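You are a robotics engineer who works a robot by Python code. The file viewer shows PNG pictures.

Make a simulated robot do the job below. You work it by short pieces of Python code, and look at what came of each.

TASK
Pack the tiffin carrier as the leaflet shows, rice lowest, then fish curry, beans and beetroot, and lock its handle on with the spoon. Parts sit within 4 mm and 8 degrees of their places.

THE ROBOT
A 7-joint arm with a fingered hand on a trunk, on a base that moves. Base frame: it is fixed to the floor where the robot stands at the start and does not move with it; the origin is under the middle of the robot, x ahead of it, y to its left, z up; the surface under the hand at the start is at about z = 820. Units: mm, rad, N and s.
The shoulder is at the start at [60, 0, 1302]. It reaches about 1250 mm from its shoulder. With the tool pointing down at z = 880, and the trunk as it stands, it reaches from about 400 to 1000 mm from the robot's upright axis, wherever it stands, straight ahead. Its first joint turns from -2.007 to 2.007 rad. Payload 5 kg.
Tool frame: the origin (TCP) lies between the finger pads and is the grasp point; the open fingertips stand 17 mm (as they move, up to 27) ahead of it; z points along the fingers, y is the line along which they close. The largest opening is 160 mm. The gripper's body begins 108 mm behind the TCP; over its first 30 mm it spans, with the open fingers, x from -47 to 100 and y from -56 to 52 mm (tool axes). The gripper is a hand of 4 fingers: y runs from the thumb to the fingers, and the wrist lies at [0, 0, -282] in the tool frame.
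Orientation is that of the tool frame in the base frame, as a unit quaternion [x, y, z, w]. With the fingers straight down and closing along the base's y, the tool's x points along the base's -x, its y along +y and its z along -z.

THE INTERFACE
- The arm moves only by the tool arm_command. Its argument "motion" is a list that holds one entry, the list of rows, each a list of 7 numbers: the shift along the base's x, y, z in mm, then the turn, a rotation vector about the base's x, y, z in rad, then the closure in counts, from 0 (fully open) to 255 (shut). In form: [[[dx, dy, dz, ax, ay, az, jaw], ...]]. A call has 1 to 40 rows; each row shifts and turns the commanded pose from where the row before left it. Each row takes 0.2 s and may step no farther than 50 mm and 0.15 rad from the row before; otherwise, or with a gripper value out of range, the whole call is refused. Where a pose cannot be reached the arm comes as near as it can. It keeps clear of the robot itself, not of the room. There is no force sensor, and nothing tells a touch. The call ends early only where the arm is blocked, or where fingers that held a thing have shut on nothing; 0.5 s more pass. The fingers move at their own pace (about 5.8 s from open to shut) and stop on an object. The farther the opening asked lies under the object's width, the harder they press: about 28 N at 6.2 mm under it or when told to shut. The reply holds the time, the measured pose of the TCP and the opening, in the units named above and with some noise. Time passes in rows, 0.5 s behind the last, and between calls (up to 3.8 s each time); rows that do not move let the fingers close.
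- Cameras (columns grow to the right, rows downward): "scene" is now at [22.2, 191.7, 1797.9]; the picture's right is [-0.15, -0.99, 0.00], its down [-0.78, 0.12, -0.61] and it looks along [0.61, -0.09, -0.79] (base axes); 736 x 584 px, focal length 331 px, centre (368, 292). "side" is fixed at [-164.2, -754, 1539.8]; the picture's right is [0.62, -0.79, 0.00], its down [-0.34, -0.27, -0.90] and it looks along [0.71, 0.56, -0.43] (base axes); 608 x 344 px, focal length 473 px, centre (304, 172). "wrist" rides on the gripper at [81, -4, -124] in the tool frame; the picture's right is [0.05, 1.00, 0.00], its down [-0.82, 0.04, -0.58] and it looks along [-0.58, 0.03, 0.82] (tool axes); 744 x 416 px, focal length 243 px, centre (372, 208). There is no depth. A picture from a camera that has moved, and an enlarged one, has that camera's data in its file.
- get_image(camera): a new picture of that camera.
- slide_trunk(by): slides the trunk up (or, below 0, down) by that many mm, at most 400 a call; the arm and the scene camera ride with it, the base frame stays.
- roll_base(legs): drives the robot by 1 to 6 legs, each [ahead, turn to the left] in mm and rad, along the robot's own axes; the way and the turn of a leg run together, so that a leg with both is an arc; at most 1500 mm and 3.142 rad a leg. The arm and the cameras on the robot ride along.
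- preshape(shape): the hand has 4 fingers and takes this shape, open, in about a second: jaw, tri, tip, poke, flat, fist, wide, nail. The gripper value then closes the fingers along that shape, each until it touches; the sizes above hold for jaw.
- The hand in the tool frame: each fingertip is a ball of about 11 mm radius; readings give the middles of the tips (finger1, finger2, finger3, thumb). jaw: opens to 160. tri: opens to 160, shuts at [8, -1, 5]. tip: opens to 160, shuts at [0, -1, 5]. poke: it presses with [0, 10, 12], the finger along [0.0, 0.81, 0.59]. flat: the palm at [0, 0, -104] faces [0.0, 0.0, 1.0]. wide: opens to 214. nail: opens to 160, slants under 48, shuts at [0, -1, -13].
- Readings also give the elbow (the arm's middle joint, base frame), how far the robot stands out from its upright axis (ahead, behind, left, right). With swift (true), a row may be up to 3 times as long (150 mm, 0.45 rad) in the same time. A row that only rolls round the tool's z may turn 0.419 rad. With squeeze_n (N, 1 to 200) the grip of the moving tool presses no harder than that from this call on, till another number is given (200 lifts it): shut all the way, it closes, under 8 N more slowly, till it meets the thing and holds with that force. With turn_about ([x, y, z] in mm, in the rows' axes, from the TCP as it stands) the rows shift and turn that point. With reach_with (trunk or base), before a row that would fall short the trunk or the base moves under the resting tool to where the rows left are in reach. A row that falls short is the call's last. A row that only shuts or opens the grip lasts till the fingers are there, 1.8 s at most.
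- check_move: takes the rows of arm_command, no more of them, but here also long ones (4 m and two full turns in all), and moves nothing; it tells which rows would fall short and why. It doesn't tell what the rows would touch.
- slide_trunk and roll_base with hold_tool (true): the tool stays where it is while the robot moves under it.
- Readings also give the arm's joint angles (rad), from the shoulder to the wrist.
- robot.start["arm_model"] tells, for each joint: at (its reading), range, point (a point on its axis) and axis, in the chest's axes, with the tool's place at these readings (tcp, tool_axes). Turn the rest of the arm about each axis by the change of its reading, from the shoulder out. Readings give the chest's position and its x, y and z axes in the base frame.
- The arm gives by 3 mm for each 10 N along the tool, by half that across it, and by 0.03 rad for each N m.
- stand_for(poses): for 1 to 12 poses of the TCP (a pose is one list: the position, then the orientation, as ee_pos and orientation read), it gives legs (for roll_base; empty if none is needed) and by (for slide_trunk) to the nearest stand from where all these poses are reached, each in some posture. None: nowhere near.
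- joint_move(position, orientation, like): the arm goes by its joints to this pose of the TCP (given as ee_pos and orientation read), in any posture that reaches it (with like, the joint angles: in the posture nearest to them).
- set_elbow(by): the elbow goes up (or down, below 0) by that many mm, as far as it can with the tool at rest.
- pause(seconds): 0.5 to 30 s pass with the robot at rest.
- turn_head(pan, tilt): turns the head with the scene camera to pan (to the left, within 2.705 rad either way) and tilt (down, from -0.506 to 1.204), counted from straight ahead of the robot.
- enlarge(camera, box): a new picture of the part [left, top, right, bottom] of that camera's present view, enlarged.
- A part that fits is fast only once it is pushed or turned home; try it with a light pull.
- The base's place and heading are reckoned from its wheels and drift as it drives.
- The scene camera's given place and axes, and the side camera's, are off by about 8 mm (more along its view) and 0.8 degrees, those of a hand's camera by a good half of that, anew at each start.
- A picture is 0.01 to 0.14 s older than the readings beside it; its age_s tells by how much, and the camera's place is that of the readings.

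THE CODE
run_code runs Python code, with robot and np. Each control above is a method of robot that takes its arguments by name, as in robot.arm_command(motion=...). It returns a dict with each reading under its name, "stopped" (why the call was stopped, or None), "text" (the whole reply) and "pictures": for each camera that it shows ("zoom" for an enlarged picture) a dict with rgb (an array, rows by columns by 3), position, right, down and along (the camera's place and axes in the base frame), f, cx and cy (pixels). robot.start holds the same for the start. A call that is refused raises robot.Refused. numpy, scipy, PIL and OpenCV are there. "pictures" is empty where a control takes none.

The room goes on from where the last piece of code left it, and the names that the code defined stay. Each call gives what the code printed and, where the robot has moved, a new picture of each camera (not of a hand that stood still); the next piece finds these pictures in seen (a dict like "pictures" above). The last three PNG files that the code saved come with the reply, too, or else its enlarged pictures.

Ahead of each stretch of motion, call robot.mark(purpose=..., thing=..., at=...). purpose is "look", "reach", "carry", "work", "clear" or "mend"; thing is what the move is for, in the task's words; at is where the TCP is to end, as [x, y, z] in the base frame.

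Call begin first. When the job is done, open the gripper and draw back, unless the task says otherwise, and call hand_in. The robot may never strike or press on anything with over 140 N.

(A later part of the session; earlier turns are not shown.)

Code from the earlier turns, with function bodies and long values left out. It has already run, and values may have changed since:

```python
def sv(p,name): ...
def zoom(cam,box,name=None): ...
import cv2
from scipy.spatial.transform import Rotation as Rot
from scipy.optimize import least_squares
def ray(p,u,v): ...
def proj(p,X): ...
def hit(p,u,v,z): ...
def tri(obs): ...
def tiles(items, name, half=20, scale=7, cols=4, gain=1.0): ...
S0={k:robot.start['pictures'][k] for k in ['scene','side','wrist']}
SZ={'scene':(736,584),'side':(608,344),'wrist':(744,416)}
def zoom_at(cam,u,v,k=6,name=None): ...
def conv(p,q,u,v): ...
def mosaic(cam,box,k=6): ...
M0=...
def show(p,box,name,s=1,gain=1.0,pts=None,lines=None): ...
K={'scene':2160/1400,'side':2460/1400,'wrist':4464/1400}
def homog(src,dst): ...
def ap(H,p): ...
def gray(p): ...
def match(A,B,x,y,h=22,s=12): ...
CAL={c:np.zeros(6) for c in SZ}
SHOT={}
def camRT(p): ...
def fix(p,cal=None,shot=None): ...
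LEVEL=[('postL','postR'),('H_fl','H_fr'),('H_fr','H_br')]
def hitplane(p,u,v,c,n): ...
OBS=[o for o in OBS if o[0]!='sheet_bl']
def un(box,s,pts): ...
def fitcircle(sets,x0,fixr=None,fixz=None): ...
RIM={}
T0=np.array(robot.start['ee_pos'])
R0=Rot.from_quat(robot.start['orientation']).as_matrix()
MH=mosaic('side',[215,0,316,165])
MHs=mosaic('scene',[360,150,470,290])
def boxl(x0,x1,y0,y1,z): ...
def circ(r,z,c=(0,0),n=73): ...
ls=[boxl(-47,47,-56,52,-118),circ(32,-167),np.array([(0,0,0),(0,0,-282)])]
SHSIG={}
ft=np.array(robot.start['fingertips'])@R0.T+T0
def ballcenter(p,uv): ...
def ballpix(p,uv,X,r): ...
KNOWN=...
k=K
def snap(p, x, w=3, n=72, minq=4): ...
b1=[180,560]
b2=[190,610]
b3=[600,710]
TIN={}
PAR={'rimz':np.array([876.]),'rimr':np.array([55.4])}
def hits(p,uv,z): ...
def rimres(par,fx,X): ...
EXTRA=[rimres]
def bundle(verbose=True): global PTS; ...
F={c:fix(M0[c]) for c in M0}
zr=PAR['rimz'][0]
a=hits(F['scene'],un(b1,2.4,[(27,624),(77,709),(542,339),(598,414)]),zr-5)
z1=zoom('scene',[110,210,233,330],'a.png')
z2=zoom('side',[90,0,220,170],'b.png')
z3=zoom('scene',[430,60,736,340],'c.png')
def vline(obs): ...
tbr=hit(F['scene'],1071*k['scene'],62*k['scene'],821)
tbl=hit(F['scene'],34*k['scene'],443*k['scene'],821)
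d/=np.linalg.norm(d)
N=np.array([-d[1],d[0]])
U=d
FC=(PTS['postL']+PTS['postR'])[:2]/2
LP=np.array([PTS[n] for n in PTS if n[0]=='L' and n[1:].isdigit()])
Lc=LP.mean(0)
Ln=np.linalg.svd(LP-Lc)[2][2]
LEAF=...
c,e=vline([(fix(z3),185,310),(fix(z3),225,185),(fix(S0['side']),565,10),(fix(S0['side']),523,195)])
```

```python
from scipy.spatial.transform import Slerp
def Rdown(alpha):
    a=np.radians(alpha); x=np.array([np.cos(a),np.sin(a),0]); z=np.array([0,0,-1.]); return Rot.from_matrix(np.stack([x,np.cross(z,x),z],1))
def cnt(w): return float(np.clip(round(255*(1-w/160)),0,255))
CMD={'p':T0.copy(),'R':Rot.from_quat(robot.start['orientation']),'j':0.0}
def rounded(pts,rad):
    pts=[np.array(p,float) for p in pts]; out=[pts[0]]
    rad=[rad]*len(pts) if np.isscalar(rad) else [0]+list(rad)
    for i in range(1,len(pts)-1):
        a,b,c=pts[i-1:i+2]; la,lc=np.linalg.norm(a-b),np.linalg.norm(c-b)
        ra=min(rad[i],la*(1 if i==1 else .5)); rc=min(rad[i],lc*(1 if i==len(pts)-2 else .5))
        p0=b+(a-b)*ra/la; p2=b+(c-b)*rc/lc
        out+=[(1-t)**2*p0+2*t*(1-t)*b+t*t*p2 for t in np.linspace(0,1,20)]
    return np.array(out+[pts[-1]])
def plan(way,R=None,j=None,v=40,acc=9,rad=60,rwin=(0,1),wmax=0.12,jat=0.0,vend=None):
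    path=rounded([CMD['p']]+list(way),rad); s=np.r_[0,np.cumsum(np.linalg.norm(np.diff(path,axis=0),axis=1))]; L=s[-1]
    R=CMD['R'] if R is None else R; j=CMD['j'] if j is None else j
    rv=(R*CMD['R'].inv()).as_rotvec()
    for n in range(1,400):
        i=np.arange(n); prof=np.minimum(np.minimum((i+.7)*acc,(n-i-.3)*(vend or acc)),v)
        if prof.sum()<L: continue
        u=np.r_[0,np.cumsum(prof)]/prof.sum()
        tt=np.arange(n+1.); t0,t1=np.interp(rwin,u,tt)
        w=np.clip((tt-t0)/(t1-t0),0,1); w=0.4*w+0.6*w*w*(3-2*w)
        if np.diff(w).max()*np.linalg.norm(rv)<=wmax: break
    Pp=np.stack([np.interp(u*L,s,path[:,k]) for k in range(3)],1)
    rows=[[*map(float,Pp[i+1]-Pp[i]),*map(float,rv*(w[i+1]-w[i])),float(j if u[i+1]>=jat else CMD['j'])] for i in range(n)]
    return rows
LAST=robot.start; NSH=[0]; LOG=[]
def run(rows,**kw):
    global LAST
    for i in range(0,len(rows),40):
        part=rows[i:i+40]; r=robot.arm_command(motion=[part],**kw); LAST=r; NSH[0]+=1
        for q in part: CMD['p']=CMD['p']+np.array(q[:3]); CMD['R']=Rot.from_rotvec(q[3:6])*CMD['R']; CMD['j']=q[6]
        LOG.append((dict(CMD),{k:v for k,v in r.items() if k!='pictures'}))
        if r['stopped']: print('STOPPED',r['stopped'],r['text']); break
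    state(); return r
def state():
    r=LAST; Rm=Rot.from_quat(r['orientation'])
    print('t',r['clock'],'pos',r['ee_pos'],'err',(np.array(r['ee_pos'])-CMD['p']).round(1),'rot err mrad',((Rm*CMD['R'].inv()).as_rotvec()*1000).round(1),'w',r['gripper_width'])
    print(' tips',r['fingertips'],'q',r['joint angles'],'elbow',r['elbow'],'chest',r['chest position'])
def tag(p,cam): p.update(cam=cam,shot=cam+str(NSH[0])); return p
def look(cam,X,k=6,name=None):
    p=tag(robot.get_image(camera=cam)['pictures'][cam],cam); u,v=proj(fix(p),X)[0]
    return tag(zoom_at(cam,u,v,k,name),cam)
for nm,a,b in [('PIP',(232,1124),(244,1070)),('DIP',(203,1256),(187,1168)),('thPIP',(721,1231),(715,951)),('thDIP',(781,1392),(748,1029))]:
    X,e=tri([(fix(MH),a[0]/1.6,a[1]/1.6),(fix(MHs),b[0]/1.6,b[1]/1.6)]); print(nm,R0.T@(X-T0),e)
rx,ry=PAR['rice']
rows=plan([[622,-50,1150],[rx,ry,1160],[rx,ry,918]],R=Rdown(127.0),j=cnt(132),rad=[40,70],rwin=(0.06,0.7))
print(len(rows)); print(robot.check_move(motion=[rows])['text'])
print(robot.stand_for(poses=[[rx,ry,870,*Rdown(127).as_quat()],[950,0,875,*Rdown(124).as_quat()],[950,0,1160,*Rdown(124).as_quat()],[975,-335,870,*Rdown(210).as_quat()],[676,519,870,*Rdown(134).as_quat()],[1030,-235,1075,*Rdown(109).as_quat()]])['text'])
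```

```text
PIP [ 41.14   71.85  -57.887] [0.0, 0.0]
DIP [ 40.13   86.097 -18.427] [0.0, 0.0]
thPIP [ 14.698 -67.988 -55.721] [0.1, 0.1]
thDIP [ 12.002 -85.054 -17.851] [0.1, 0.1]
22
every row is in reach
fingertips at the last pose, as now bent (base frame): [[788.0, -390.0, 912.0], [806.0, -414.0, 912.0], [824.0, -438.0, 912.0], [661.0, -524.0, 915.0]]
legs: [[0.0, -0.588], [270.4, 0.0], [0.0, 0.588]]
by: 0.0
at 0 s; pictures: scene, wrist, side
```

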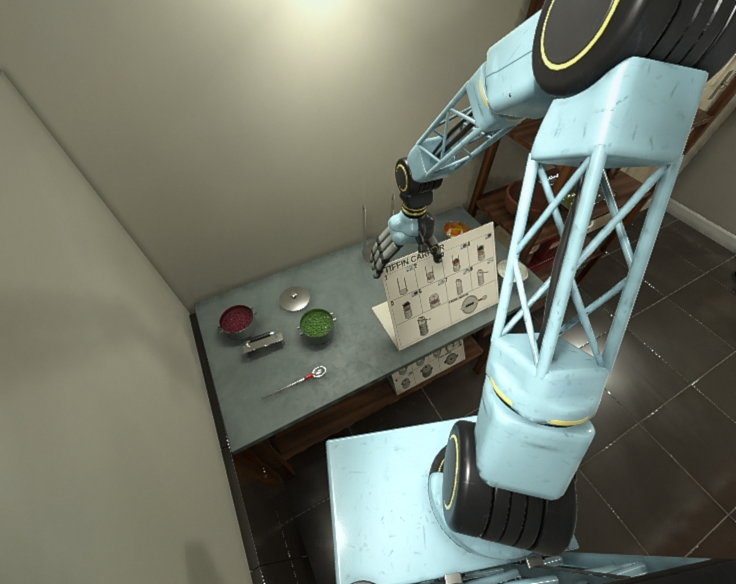

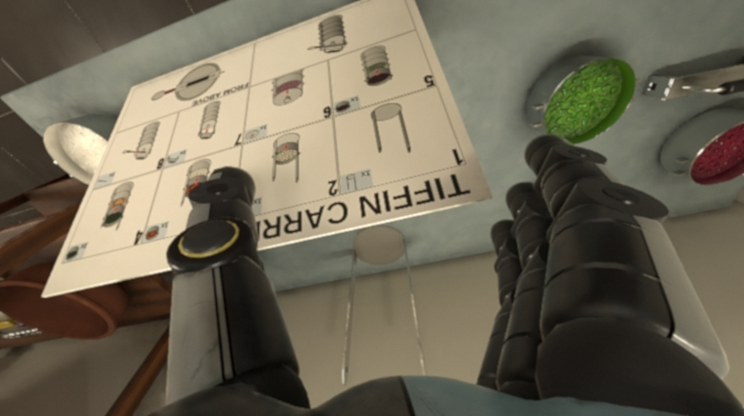

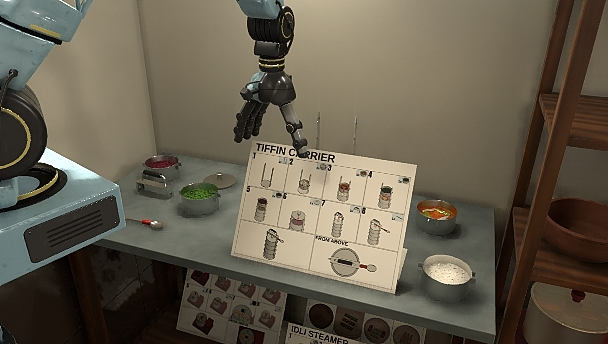

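```python
z4=zoom('scene',[215,380,470,584]); z4.update(cam='scene',shot='scene0')
z5=zoom('side',[0,160,330,344]); z5.update(cam='side',shot='side0')
bx=[boxl(-310,310,-350,350,z) for z in (0,300)]
show(z4,[0,0,736,584],'a.png',s=1.6,gain=2.2,lines=[proj(fix(z4),b) for b in bx])
show(z5,[0,0,608,344],'b.png',s=2,gain=2.2)
for nm,p,al in [('curry',[975,-335,870],210),('curry',[975,-335,870],30),('spoon',[1025,-225,1075],109),('frame',[950,0,875],124)]:
    d=np.array(p)-CMD['p']; rv=(Rdown(al)*CMD['R'].inv()).as_rotvec()
    print(nm,robot.check_move(motion=[[[*map(float,d),*map(float,rv),0]]])['text'])
    print(robot.stand_for(poses=[[*p,*Rdown(al).as_quat()]])['text'])
```

```text
curry would fall short: row 1 (row 1: the arm is stretched; short by 24.0 mm and 0.017 rad; no clear posture reaches the last pose from here; it does with the base 100.0 mm ahead and 0.0 to the left; it does with the tool turned by [-0.454, -0.262, 0.0] rad about the base axes; with reach_with the robot looks for a place from which the rows are in reach)
fingertips at the last pose, as now bent (base frame): [[903.0, -272.0, 863.0], [929.0, -257.0, 863.0], [955.0, -242.0, 863.0], [1020.0, -415.0, 866.0]]
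legs: [[0.0, -0.588], [270.4, 0.0], [0.0, 0.588]]
by: 0.0
curry would fall short: row 1 (row 1: the arm is stretched; short by 23.0 mm and 0.122 rad; no clear posture reaches the last pose from here; it does with the base 100.0 mm ahead and 0.0 to the left; it does with the tool turned by [-0.14, -0.506, 0.0] rad about the base axes; with reach_with the robot looks for a place from which the rows are in reach)
fingertips at the last pose, as now bent (base frame): [[1045.0, -398.0, 863.0], [1019.0, -413.0, 863.0], [993.0, -428.0, 863.0], [928.0, -255.0, 866.0]]
legs: [[0.0, -0.588], [270.4, 0.0], [0.0, 0.588]]
by: 0.0
spoon would fall short: row 1 (row 1: the arm is stretched; short by 29.0 mm and 0.087 rad; no clear posture reaches the last pose from here; it does with the base 100.0 mm ahead and 0.0 to the left; it does with the tool turned by [0.175, -0.489, 0.0] rad about the base axes; with reach_with the robot looks for a place from which the rows are in reach)
fingertips at the last pose, as now bent (base frame): [[1099.0, -167.0, 1068.0], [1109.0, -196.0, 1068.0], [1119.0, -224.0, 1068.0], [937.0, -255.0, 1071.0]]
legs: [[0.0, -0.588], [270.4, 0.0], [0.0, 0.588]]
by: 0.0
frame every row is in reach
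fingertips at the last pose, as now bent (base frame): [[1007.0, 75.0, 868.0], [1024.0, 50.0, 868.0], [1040.0, 25.0, 868.0], [873.0, -52.0, 871.0]]
legs: [[150.0, 0.0]]
by: 0.0
at 0 s; pictures: scene, wrist, side, a.png, b.png
```

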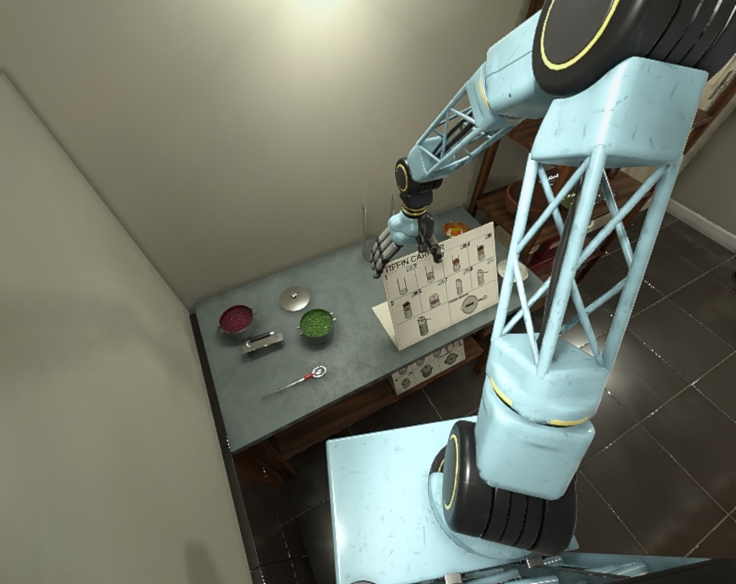

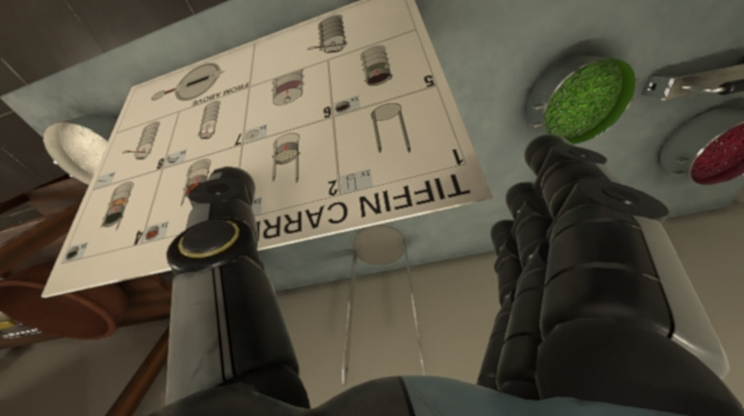

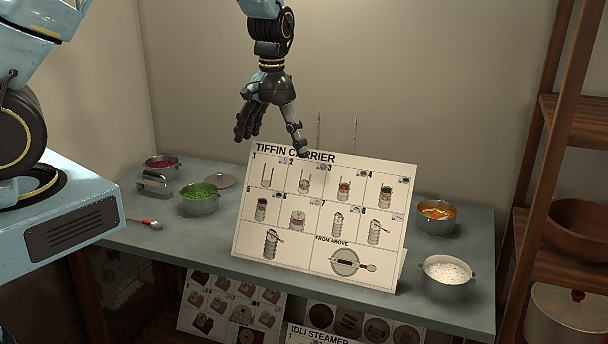

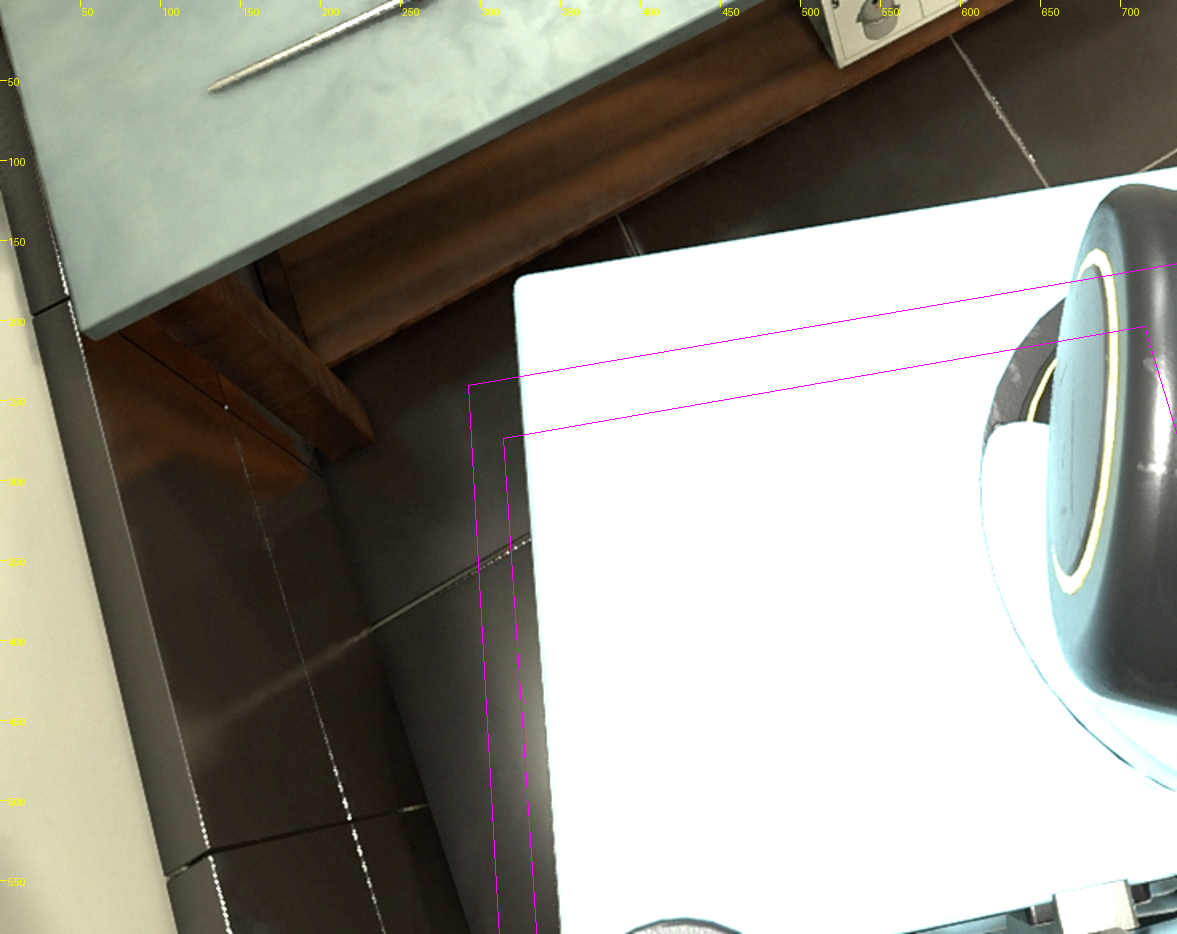

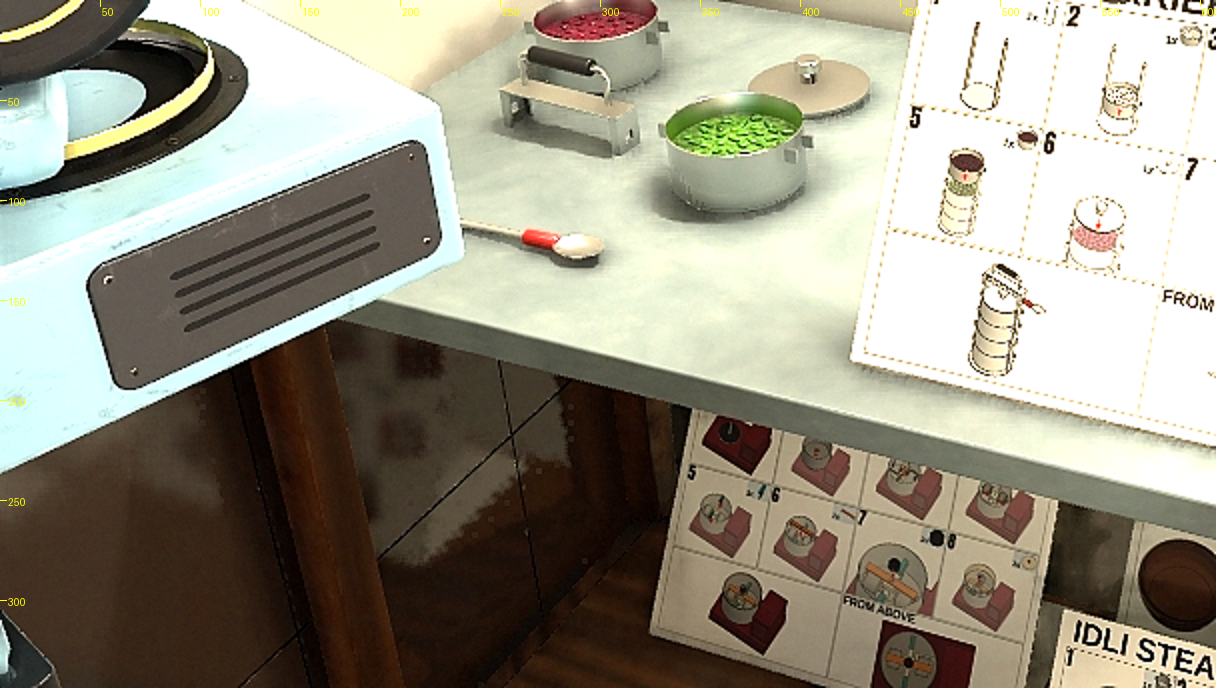

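```python
ft_=hit(fix(z4),373/1.6,437/1.6,0); print('leg foot N,U',ft_[:2]@N,ft_[:2]@U)
print('chest corner',hit(fix(z4),515/1.6,275/1.6,1150),hit(fix(z4),540/1.6,650/1.6,0),hit(fix(z4),540/1.6,650/1.6,300))
robot.mark(purpose='reach',thing='rice tin',at=[float(rx),float(ry),876.0])
rows=plan([[625,-45,1150],[rx,ry,1160],[rx,ry,935]],R=Rdown(126.5),j=cnt(130),rad=[40,70],rwin=(0.06,0.7))
r=run(rows)
```

```text
leg foot N,U 471.1020767624967 -351.7141334571119
chest corner [ 188.199  235.11  1150.   ] [122.316 328.188   0.   ] [106.813 304.221 300.   ]
t 4.8 pos [734.9, -468.7, 935.6] err [ 0.1 -0.1  0.6] rot err mrad [-1.8  0.9  4.7] w 130.8
 tips [[29.6, 76.5, 7.1], [0.2, 75.9, 7.2], [-30.4, 76.3, 6.3], [0.4, -77.2, 4.5]] q [0.668, 1.07, 0.106, 1.269, -0.133, 0.808, -1.166] elbow [420.7, -278.6, 1505.6] chest [-0.4, 0.3, 1303.1]
at 5 s; pictures: scene, wrist, side
```

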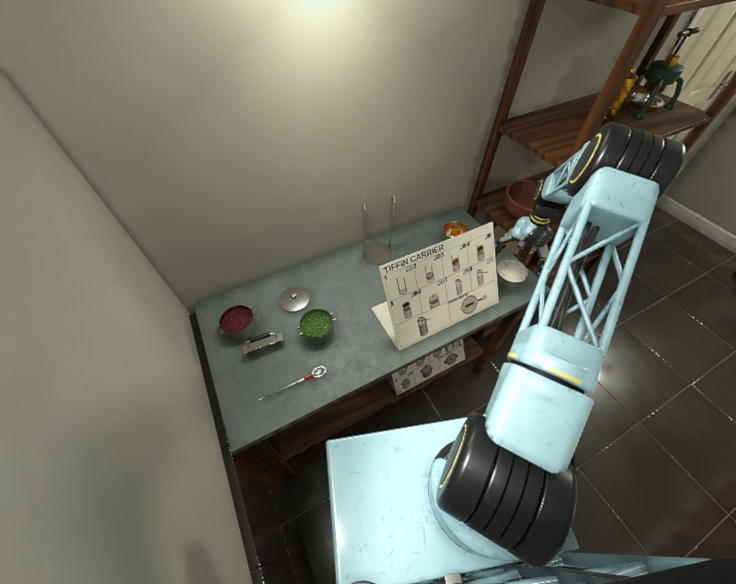

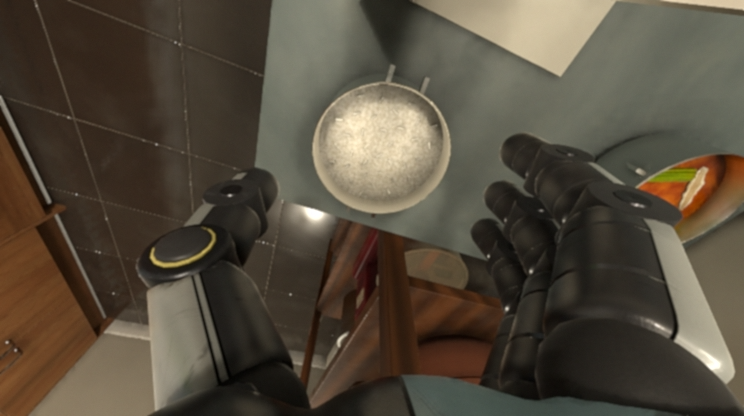

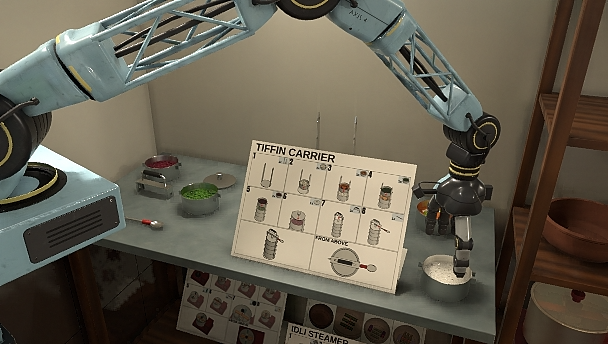

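```python
def tinlines(x,y,z,ang,r=55.2,body=True):
    a=np.radians(ang); Rz=np.array([[np.cos(a),-np.sin(a),0],[np.sin(a),np.cos(a),0],[0,0,1]])
    L=[circ(r,0)]+([circ(r,-50)] if body else [])
    for sx in(1,-1):
        for sy in (1,-1): L.append(np.array([(54*sx,11.2*sy,-5),(64*sx,11.2*sy,-5),(64*sx,14.3*sy,-5),(53.3*sx,14.3*sy,-5)]))
    return [l@Rz.T+[x,y,z] for l in L]
W1=tag(zoom('wrist',[240,55,530,220]),'wrist')
W1c=tag(zoom('wrist',[560,125,744,250]),'wrist')
M1=tag(mosaic('scene',[340,180,570,360]),'scene')
T1=np.array(LAST['ee_pos']); R1=Rot.from_quat(LAST['orientation']).as_matrix(); ft1=np.array(LAST['fingertips'])@R1.T+T1
MH1=tag(mosaic('side',[400,150,510,305]),'side')
show(W1,[150,0,600,416],'a.png',s=3,lines=[proj(fix(W1),l) for l in tinlines(*PAR['rice'],PAR['rimz'][0],-67.6,body=False)])
show(M1,[80,40,400,480],'b.png',s=3,gain=1.6,pts=proj(fix(M1),[PTS['postL'],PTS['postR']]),lines=[proj(fix(M1),circ(62,824,FC))])
show(MH1,[0,0,660,930],'c.png',s=1.6,gain=1.8,pts=proj(fix(MH1),ft1),lines=[proj(fix(MH1),l@R1.T+T1) for l in ls[1:]])
print(M1['position'],M0['scene']['position'])
```

```text
[  20.7  190.5 1798.4] [  22.2  191.7 1797.9]
at 5 s; pictures: a.png, b.png, c.png
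```

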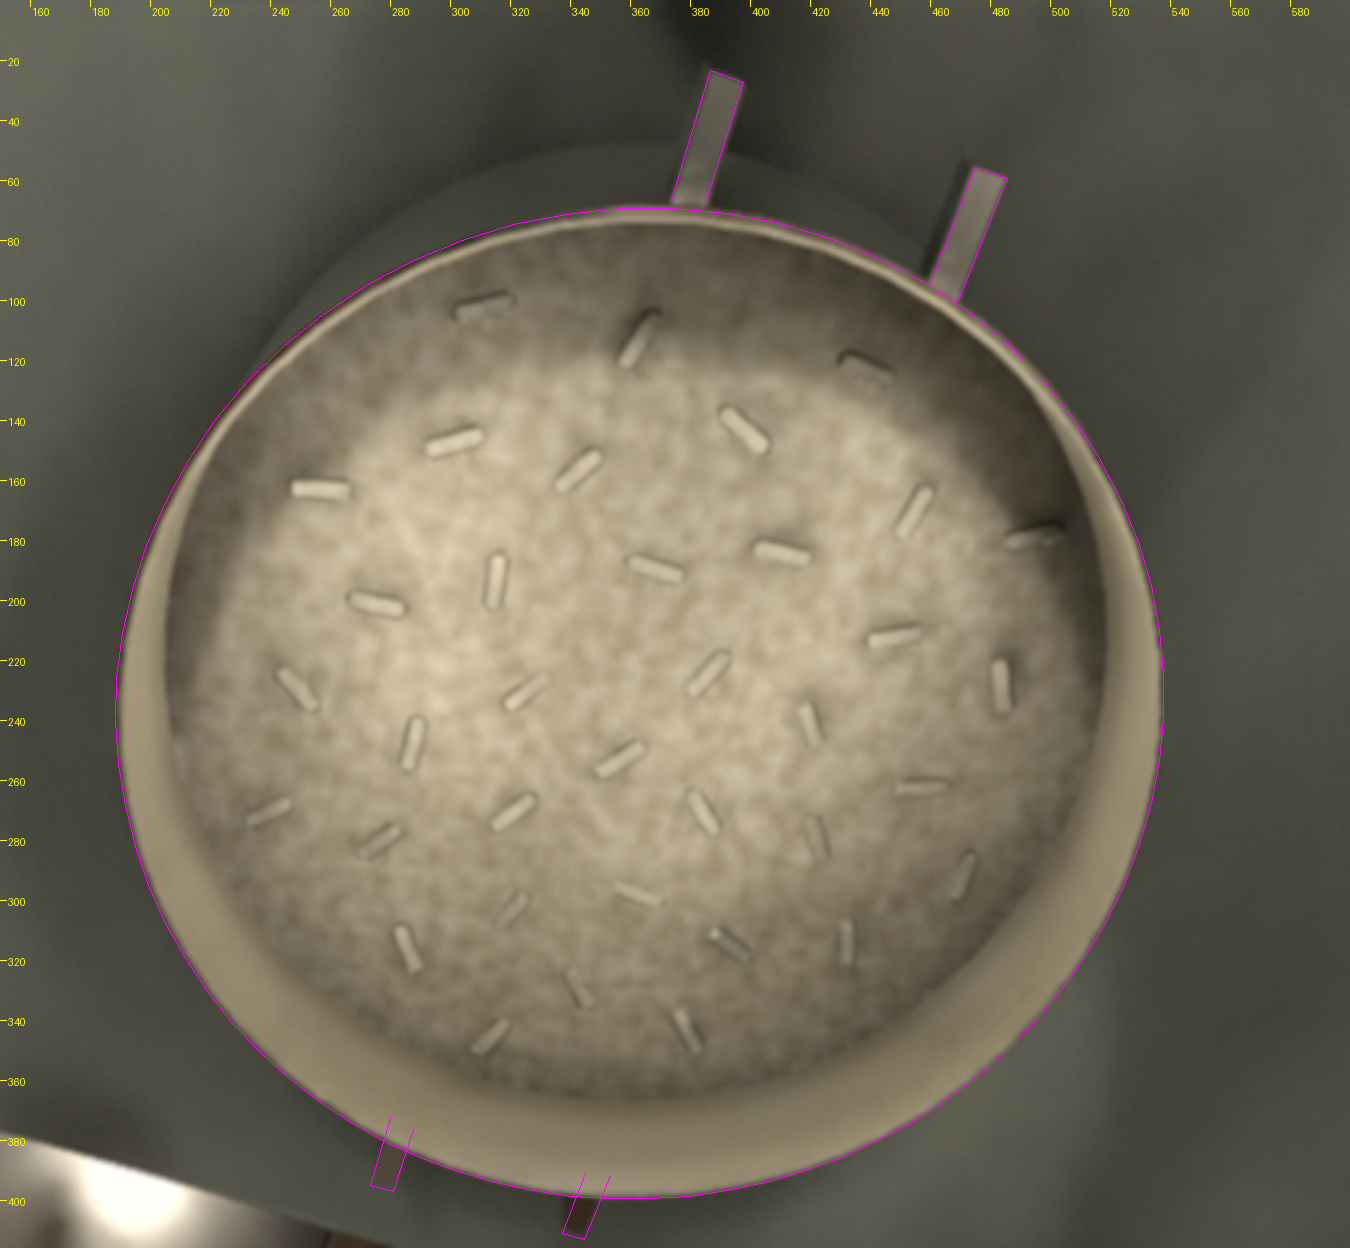

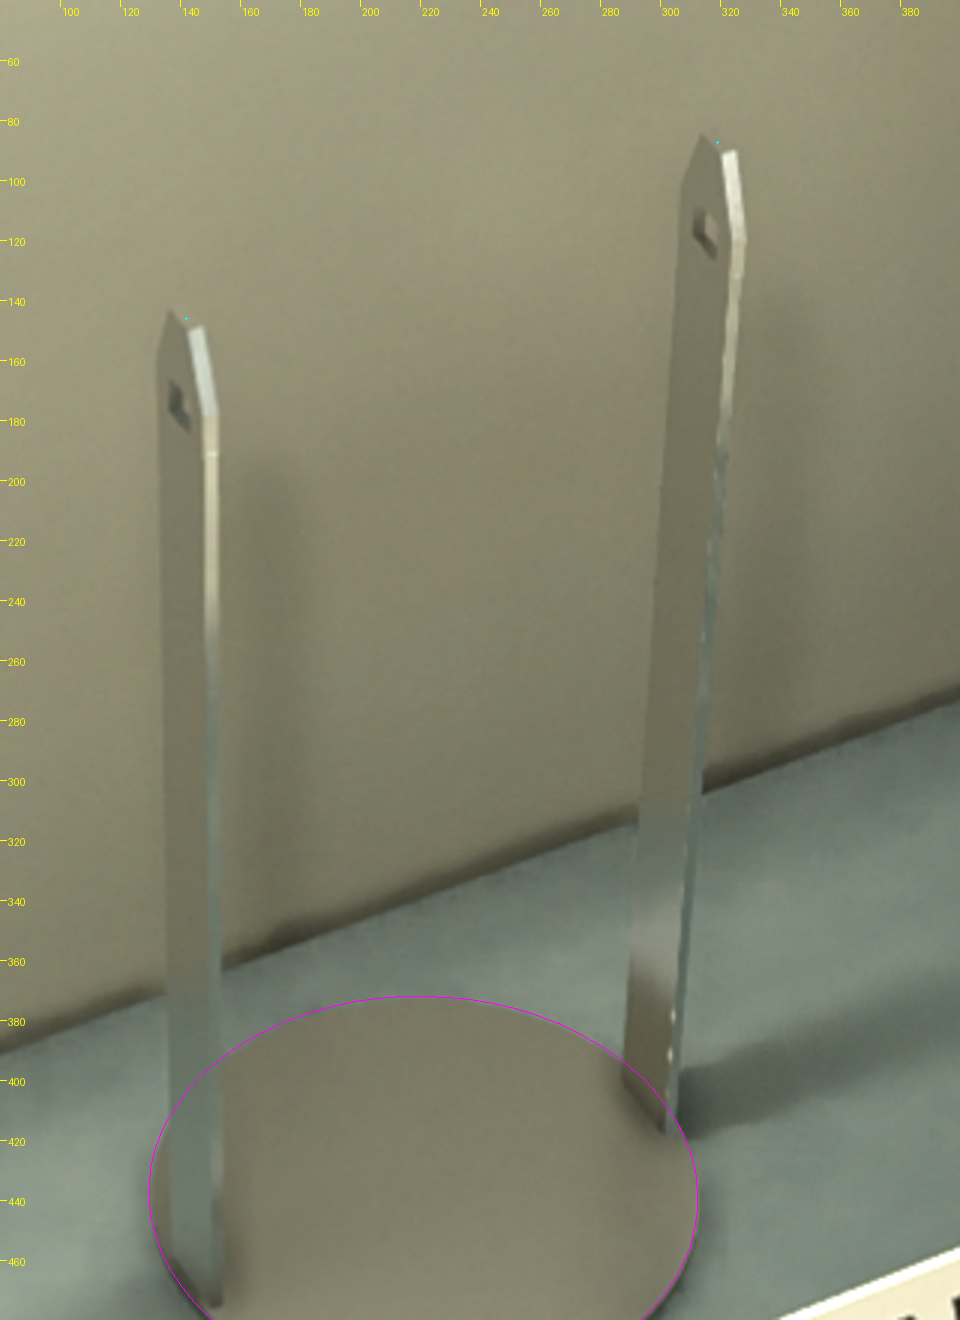

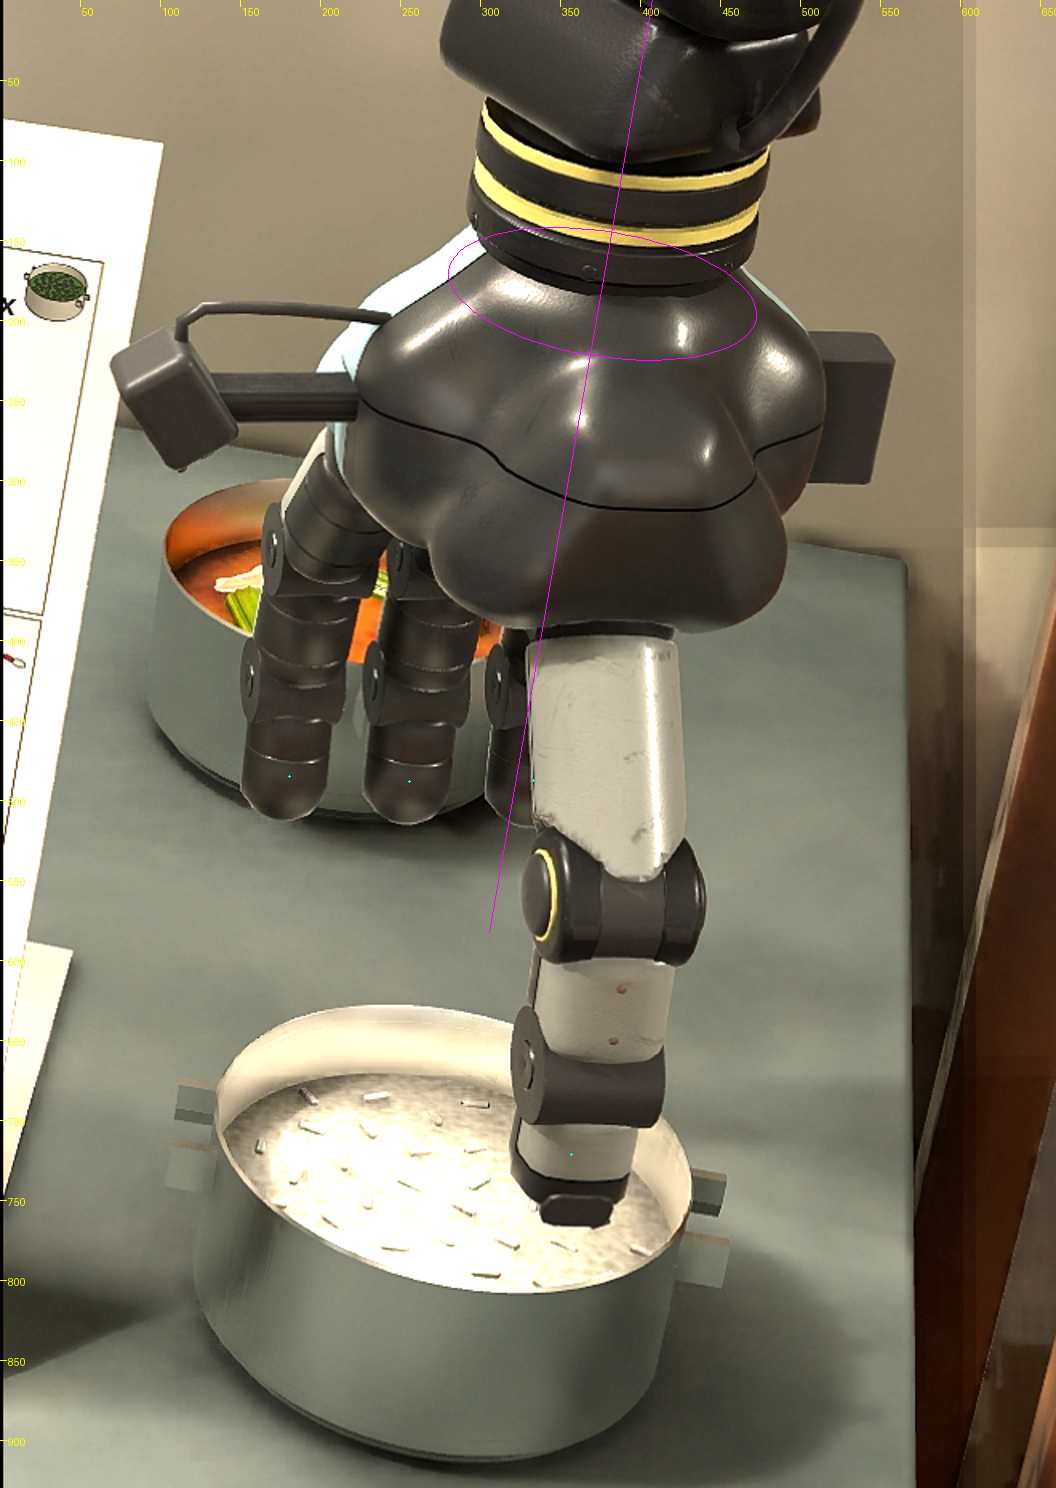

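```python
def intool(p,T,R):
    q=dict(p); q.update(position=R.T@(p['position']-T),right=R.T@p['right'],down=R.T@p['down'],along=R.T@p['along']); return q
A0=intool(fix(MH),T0,R0); A1=intool(fix(MH1),T1,R1); B0=intool(fix(MHs),T0,R0); B1=intool(fix(M1),T1,R1)
X,e=tri([(A0,737/1.6,722/1.6),(A1,895/1.6,360/1.6)]); print('box near top',X,e)
print('far top',hit(A1,879/1.6,333/1.6,X[2]),'near bottom',hitplane(A1,871/1.6,484/1.6,X,np.array([0,1,0])))
print('cable bend',tri([(A0,307/1.6,804/1.6),(A1,203/1.6,307/1.6)]),'cable root',tri([(A0,430/1.6,784/1.6),(A1,388/1.6,320/1.6),(B0,557/1.6,765/1.6)]))
print('bracket root',tri([(A0,425/1.6,868/1.6),(A1,357/1.6,398/1.6)]))
print('bracket +y edge',hit(B0,535/1.6,835/1.6,-137),hit(B0,560/1.6,912/1.6,-127))
for nm,a,x in [('PIP',(271,552),41.1),('DIP',(248,682),40.1),('thPIP',(538,894),14.7),('thDIP',(527,1066),12)]:
    print(nm,hitplane(A1,a[0]/1.6,a[1]/1.6,np.array([x,0,0]),np.array([1,0,0])))
show(M1,[900,130,1330,560],'a.png',s=3,gain=2,pts=proj(fix(M1),ft1))
```

```text
box near top [ -62.994   -7.054 -155.149] [0.6, 0.6]
far top [ -64.023    7.115 -155.149] near bottom [ -63.159   -7.054 -125.218]
cable bend (array([  86.62 ,   -5.897, -163.893]), [0.1, 0.1]) cable root (array([  44.192,   -2.14 , -159.712]), [1.2, 1.3, 0.7])
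bracket root (array([  50.881,   -7.292, -142.4  ]), [0.9, 0.9])
bracket +y edge [  43.888    1.175 -137.   ] [  61.897   -2.079 -127.   ]
PIP [ 41.1    80.463 -54.477]
DIP [ 40.1    88.14  -12.765]
thPIP [ 14.7   -68.641 -57.036]
thDIP [ 12.    -73.024 -15.476]
at 5 s; pictures: a.png
```

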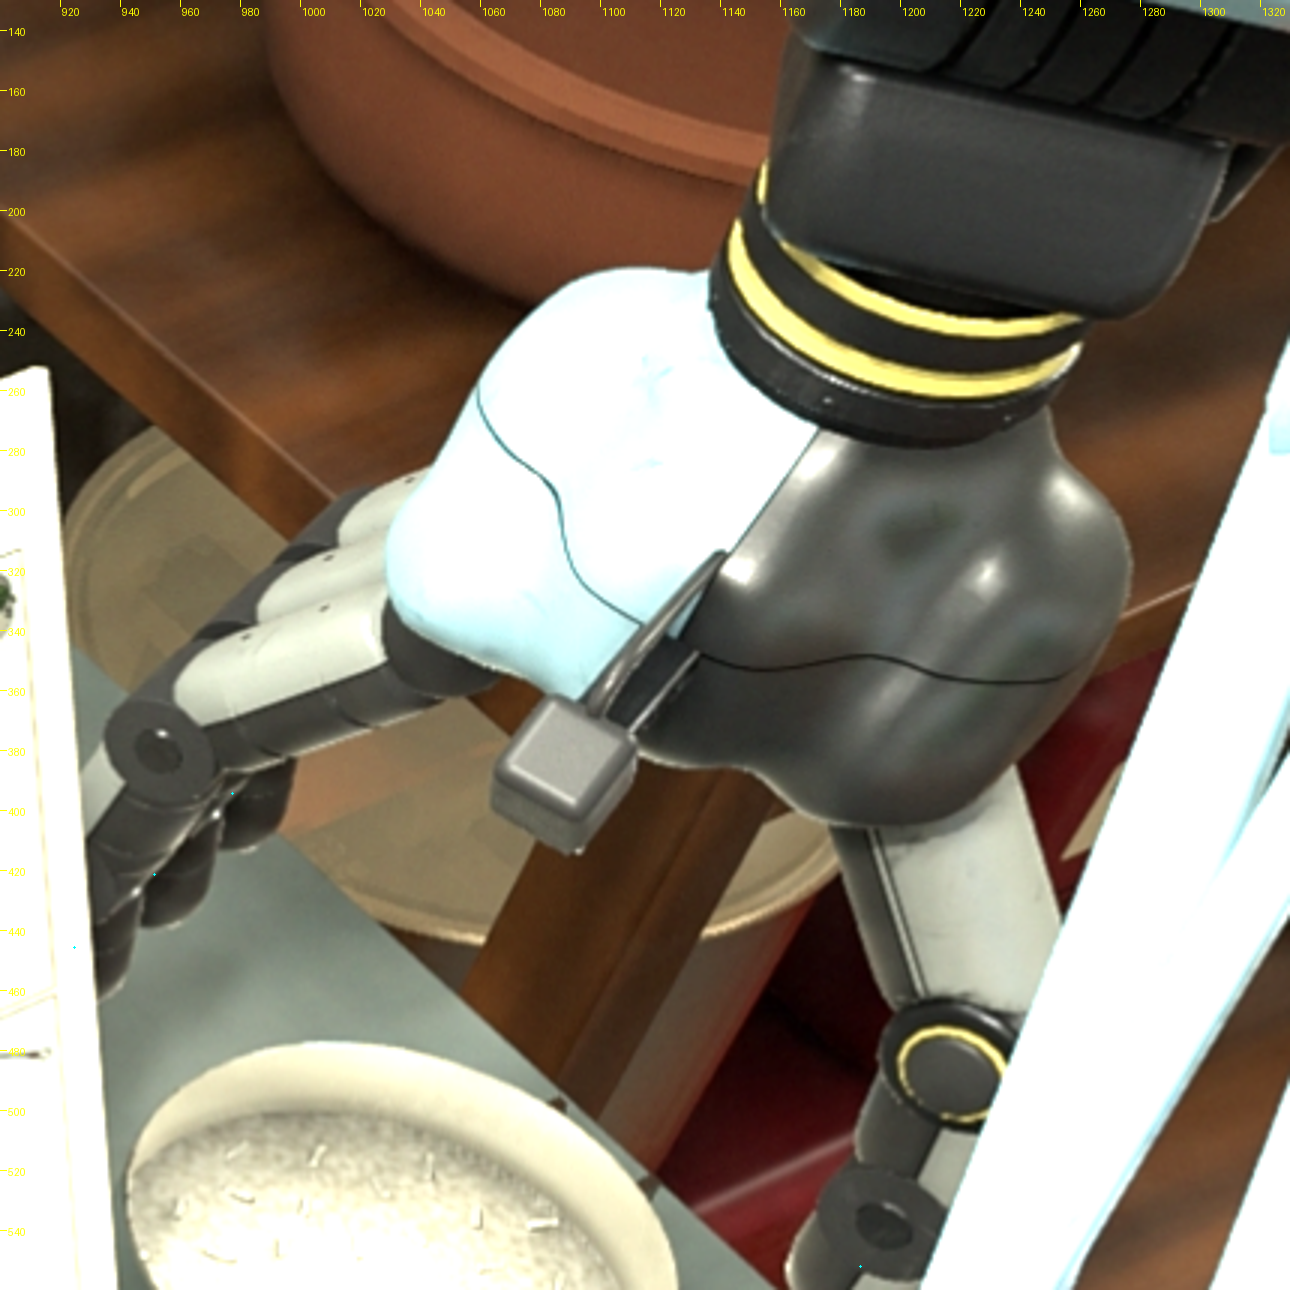

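```python
print('PIP',tri([(A1,271/1.6,552/1.6),(B1,*un([900,130],3,(159,751)))]),'thPIP',tri([(A1,538/1.6,894/1.6),(B1,*un([900,130],3,(952,1072)))]),'thDIP',tri([(A1,527/1.6,1066/1.6),(B1,*un([900,130],3,(884,1224)))]))
def transfer(src,dst,X,n,half=9,step=0.45,srch=8,minc=0.85):
    # find in dst the point X (on a plane with normal n) as it looks in src; src,dst already fixed cameras
    e1=np.cross(n,[0,0,1.]) if abs(n[2])<0.95 else np.array([1.,0,0]); e1/=np.linalg.norm(e1); e2=np.cross(n,e1)
    h=int(half/step); s=int(srch/step); g=np.arange(-h-s-1,h+s+2)*step; A,B=np.meshgrid(g,g); Q=X+A.reshape(-1,1)*e1+B.reshape(-1,1)*e2
    ims=[]
    for p in (src,dst):
        uv=proj(p,Q)-0.5; H_,W_=p['rgb'].shape[:2]
        if uv.min()<0 or uv[:,0].max()>W_-1 or uv[:,1].max()>H_-1: return None
        raw=p.get('raw',p)
        if 'g' not in raw: raw['g']=gray(raw)
        ims.append(cv2.GaussianBlur(cv2.remap(raw['g'],uv[:,0].reshape(A.shape).astype(np.float32),uv[:,1].reshape(A.shape).astype(np.float32),cv2.INTER_CUBIC),(0,0),1.0))
    c=h+s+1; r=match(ims[0],ims[1],c,c,h,s)
    if r is None or r[2]<minc: return None
    return proj(dst,X+(r[0]-c)*step*e1+(r[1]-c)*step*e2)[0]
LN=[n for n in PTS if n[0]=='L' and n[1:].isdigit()]
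for n in LN:
    q=transfer(fix(M0['side']),fix(M1),PTS[n],Ln)
    if q is not None: OBS.append((n,M1,*q,1.0))
OBS+=[('postL',M1,*un([80,40],3,(186,318)),1.0),('postR',M1,*un([80,40],3,(718.5,142)),1.0)]
e=snap(W1,[*PAR['rice'],PAR['rimz'][0],55.1],w=2,n=24); RIM['rice'].append((W1,e))
e=snap(M1,[*PAR['rice'],PAR['rimz'][0],55.1],w=2,n=16); RIM['rice'].append((M1,e))
KNOWN+=[(ft1[0],MH1,285.5/1.6,777/1.6,2),(ft1[1],MH1,407/1.6,781/1.6,2)]
KNOWN=[k_ for k_ in KNOWN if not np.allclose(k_[0],ft[3])]
bundle()
show(W1c,[0,0,744,416],'a.png',s=2,gain=1.3,lines=[proj(fix(W1c),l) for l in tinlines(*PAR['curry'],PAR['rimz'][0],15.5,body=False)])
```

```text
PIP (array([ 42.897,  73.051, -59.057]), [0.4, 0.4]) thPIP (array([ 16.712, -74.585, -61.164]), [0.2, 0.2]) thDIP (array([ 13.76 , -78.227, -19.425]), [0.2, 0.2])
scene [  6.5  -8.4   1.  -14.8   2.6   0.1] +- [1.3 1.5 1.3 1.8 1.6 1.6]
side [  5.3  -3.4  -0.7  -3.3  -6.2 -15.4] +- [2.  1.3 1.2 1.1 1.6 0.7]
wrist [-5.7  1.6  0.8  1.4 -5.2 -2. ] +- [0.6 0.5 0.7 2.  1.9 1.8]
  scene0 [-0.  -0.  -0.  -0.1  0.1  0.1]
  scene1 [ 0.   0.   0.  -0.1 -0.  -0.1]
  wrist0 [-0.  -0.1  0.1  0.7 -0.2 -0.1]
  wrist1 [-0.   0.1 -0.1 -0.7 -0.   0. ]
scene0 56 rms 0.18 max H_fr 0.9
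wrist0 52 rms 0.06 max H_fr 0.2
side0 57 rms 0.19 max H_fl 1.1
scene1 53 rms 0.11 max L14 0.2
known wrist0 [-0.3 -0.8]; known wrist0 [-0.2  0.1]; known wrist0 [-4.8 -2.4]; known side0 [-0.3  0.6]; known side0 [ 0.3 -0.4]; known side0 [-0.  -0.4]; known scene0 [0.5 2.2]; known side1 [ 1.4 -1.5]; known side1 [ 0.1 -0.9]; 
rimz [874.58] [0.7]
rimr [55.36] [0.1]
rice [ 735.38 -469.06] [0.9 0.5]
curry [ 975.68 -334.79] [1.3 0.7]
beans [620.67 260.26] [0.8 0.8]
beet [676.05 520.4 ] [1.1 1.3]
H_br [610.8 378.8 855.8] [0.9 1.1 0.9]
H_fl [553.7 493.1 855.8] [1.1 1.3 0.9]
H_fr [585.1 372.  855.8] [0.9 1.  0.9]
knob [766.1 336.3 854.9] [1.3 1.2 1.1]
postL [ 931.5   55.1 1086.4] [1.  0.9 0.7]
postR [ 968.7  -54.6 1086.4] [1.1 0.8 0.7]
at 5 s; pictures: a.png
```

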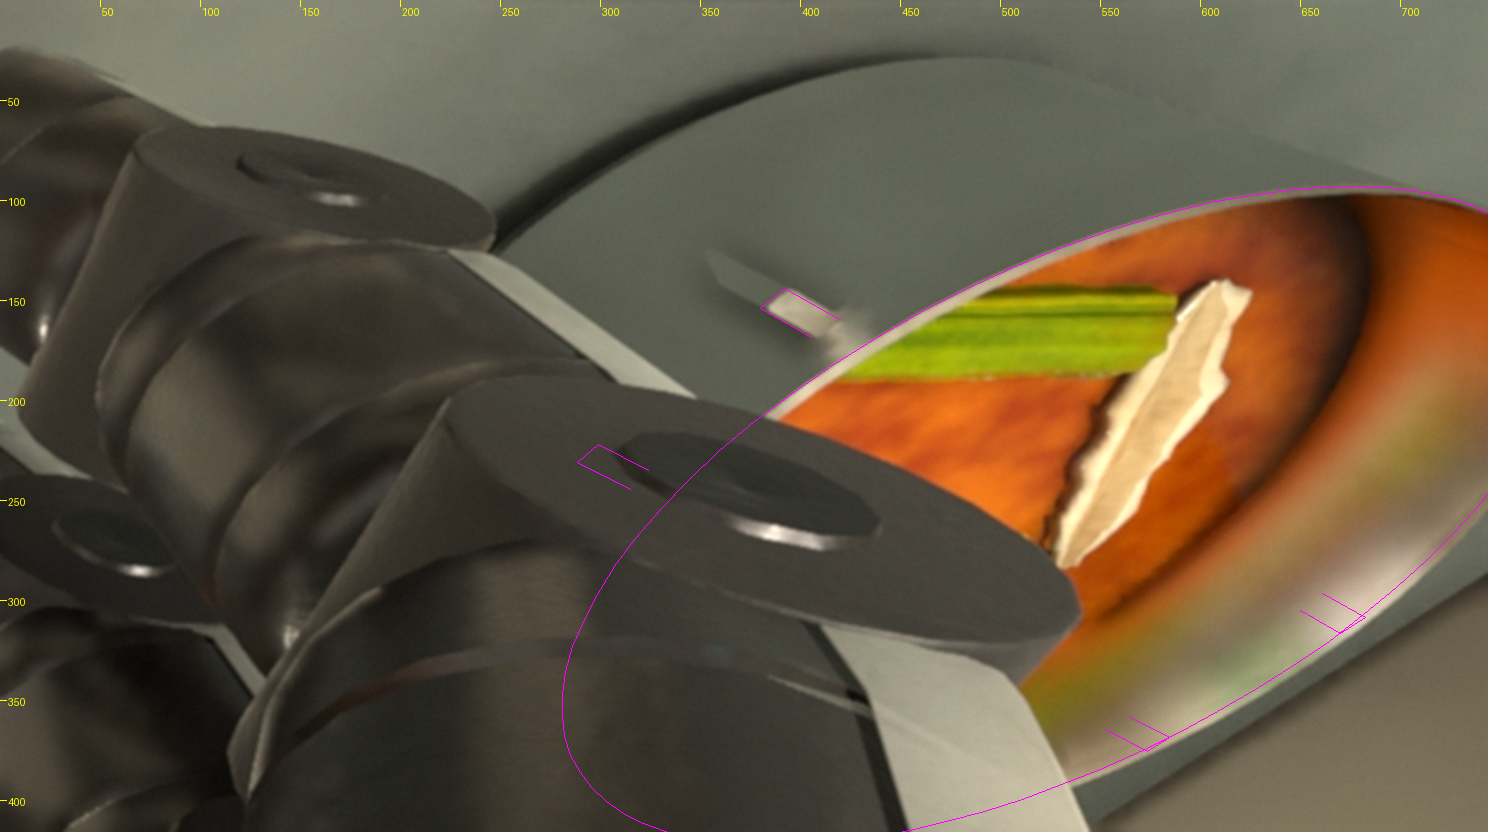

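```python
F={c:fix(M0[c]) for c in M0}
g=cv2.GaussianBlur(gray(M0['side']),(0,0),1.5); ob=[]
for v in range(40,600,80):
    u0=int(262+(v-17)*(343-262)/(630-17)); pr=g[v-3:v+4,u0-12:u0+13].mean(0); d=np.gradient(pr); i=d.argmin(); ob.append((F['side'],u0-12+i+.5,v+.5))
g=cv2.GaussianBlur(gray(z1),(0,0),1.0)
for v in range(20,500,70):
    u0=int(68+v*(461-68)/507); pr=g[v,u0-12:u0+13]; d=np.gradient(pr); i=d.argmin(); ob.append((fix(z1),u0-12+i+.5,v+.5))
c,e=vline(ob); print(c,e)
e3=hits(fix(M1),un([80,40],3,[(0,1052),(400,908),(960,700)]),820.3); tbl=hit(F['scene'],34*k['scene'],443*k['scene'],820.3)
FC=(PTS['postL']+PTS['postR'])[:2]/2
print('wall',c@N,'tbl',tbl[:2]@N,'edge near frame',e3[:,:2]@N,'frame',FC@N)
```

```text
[797.247 730.637] [ 0.286  0.383 -0.089  0.006  0.103 -0.391 -0.296  0.304  0.16   0.002
 -0.172  0.097 -0.091 -0.302]
wall 990.1020817993225 tbl 983.5403012961445 edge near frame [985.684 984.831 985.539] frame 899.5306405430473
at 5 s; pictures: none, as the robot has not moved
```

```python
robot.mark(purpose='reach',thing='rice tin',at=[735.4,-469.0,867.0])
r=robot.roll_base(legs=[[100,0.2]],hold_tool=True); LAST=r; NSH[0]+=1
print(r['text']); state()
```

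```text
clock: 7.9
ee_pos: [728.0, -474.7, 935.1]
orientation: [0.454, 0.891, 0.0, 0.001]
gripper_width: 130.8
shape: jaw
fingertips: [[29.6, 76.5, 7.1], [0.2, 75.9, 7.2], [-30.4, 76.3, 6.3], [0.4, -77.2, 4.5]]
joint angles: [0.958, 0.967, 0.079, 1.506, -0.105, 0.674, -1.269]
elbow: [472.0, -277.8, 1546.2]
trunk travel left (down, up): [-657.0, 333.0]
robot x, y, heading: [96.9, 12.5, 0.193]
stands out: [628.0, 310.0, 350.0, 665.0]
chest position: [99.3, 8.9, 1302.0]
chest axes: [[0.9816, 0.1908, 0.0], [-0.1908, 0.9816, 0.0002], [0.0001, -0.0002, 1.0]]
head pan, tilt: [-0.154, 0.909]
t 7.9 pos [728.0, -474.7, 935.1] err [-6.8 -6.1  0.1] rot err mrad [-0.9 -1.8 -8.7] w 130.8
 tips [[29.6, 76.5, 7.1], [0.2, 75.9, 7.2], [-30.4, 76.3, 6.3], [0.4, -77.2, 4.5]] q [0.958, 0.967, 0.079, 1.506, -0.105, 0.674, -1.269] elbow [472.0, -277.8, 1546.2] chest [99.3, 8.9, 1302.0]
at 8 s; pictures: scene, wrist, side
```

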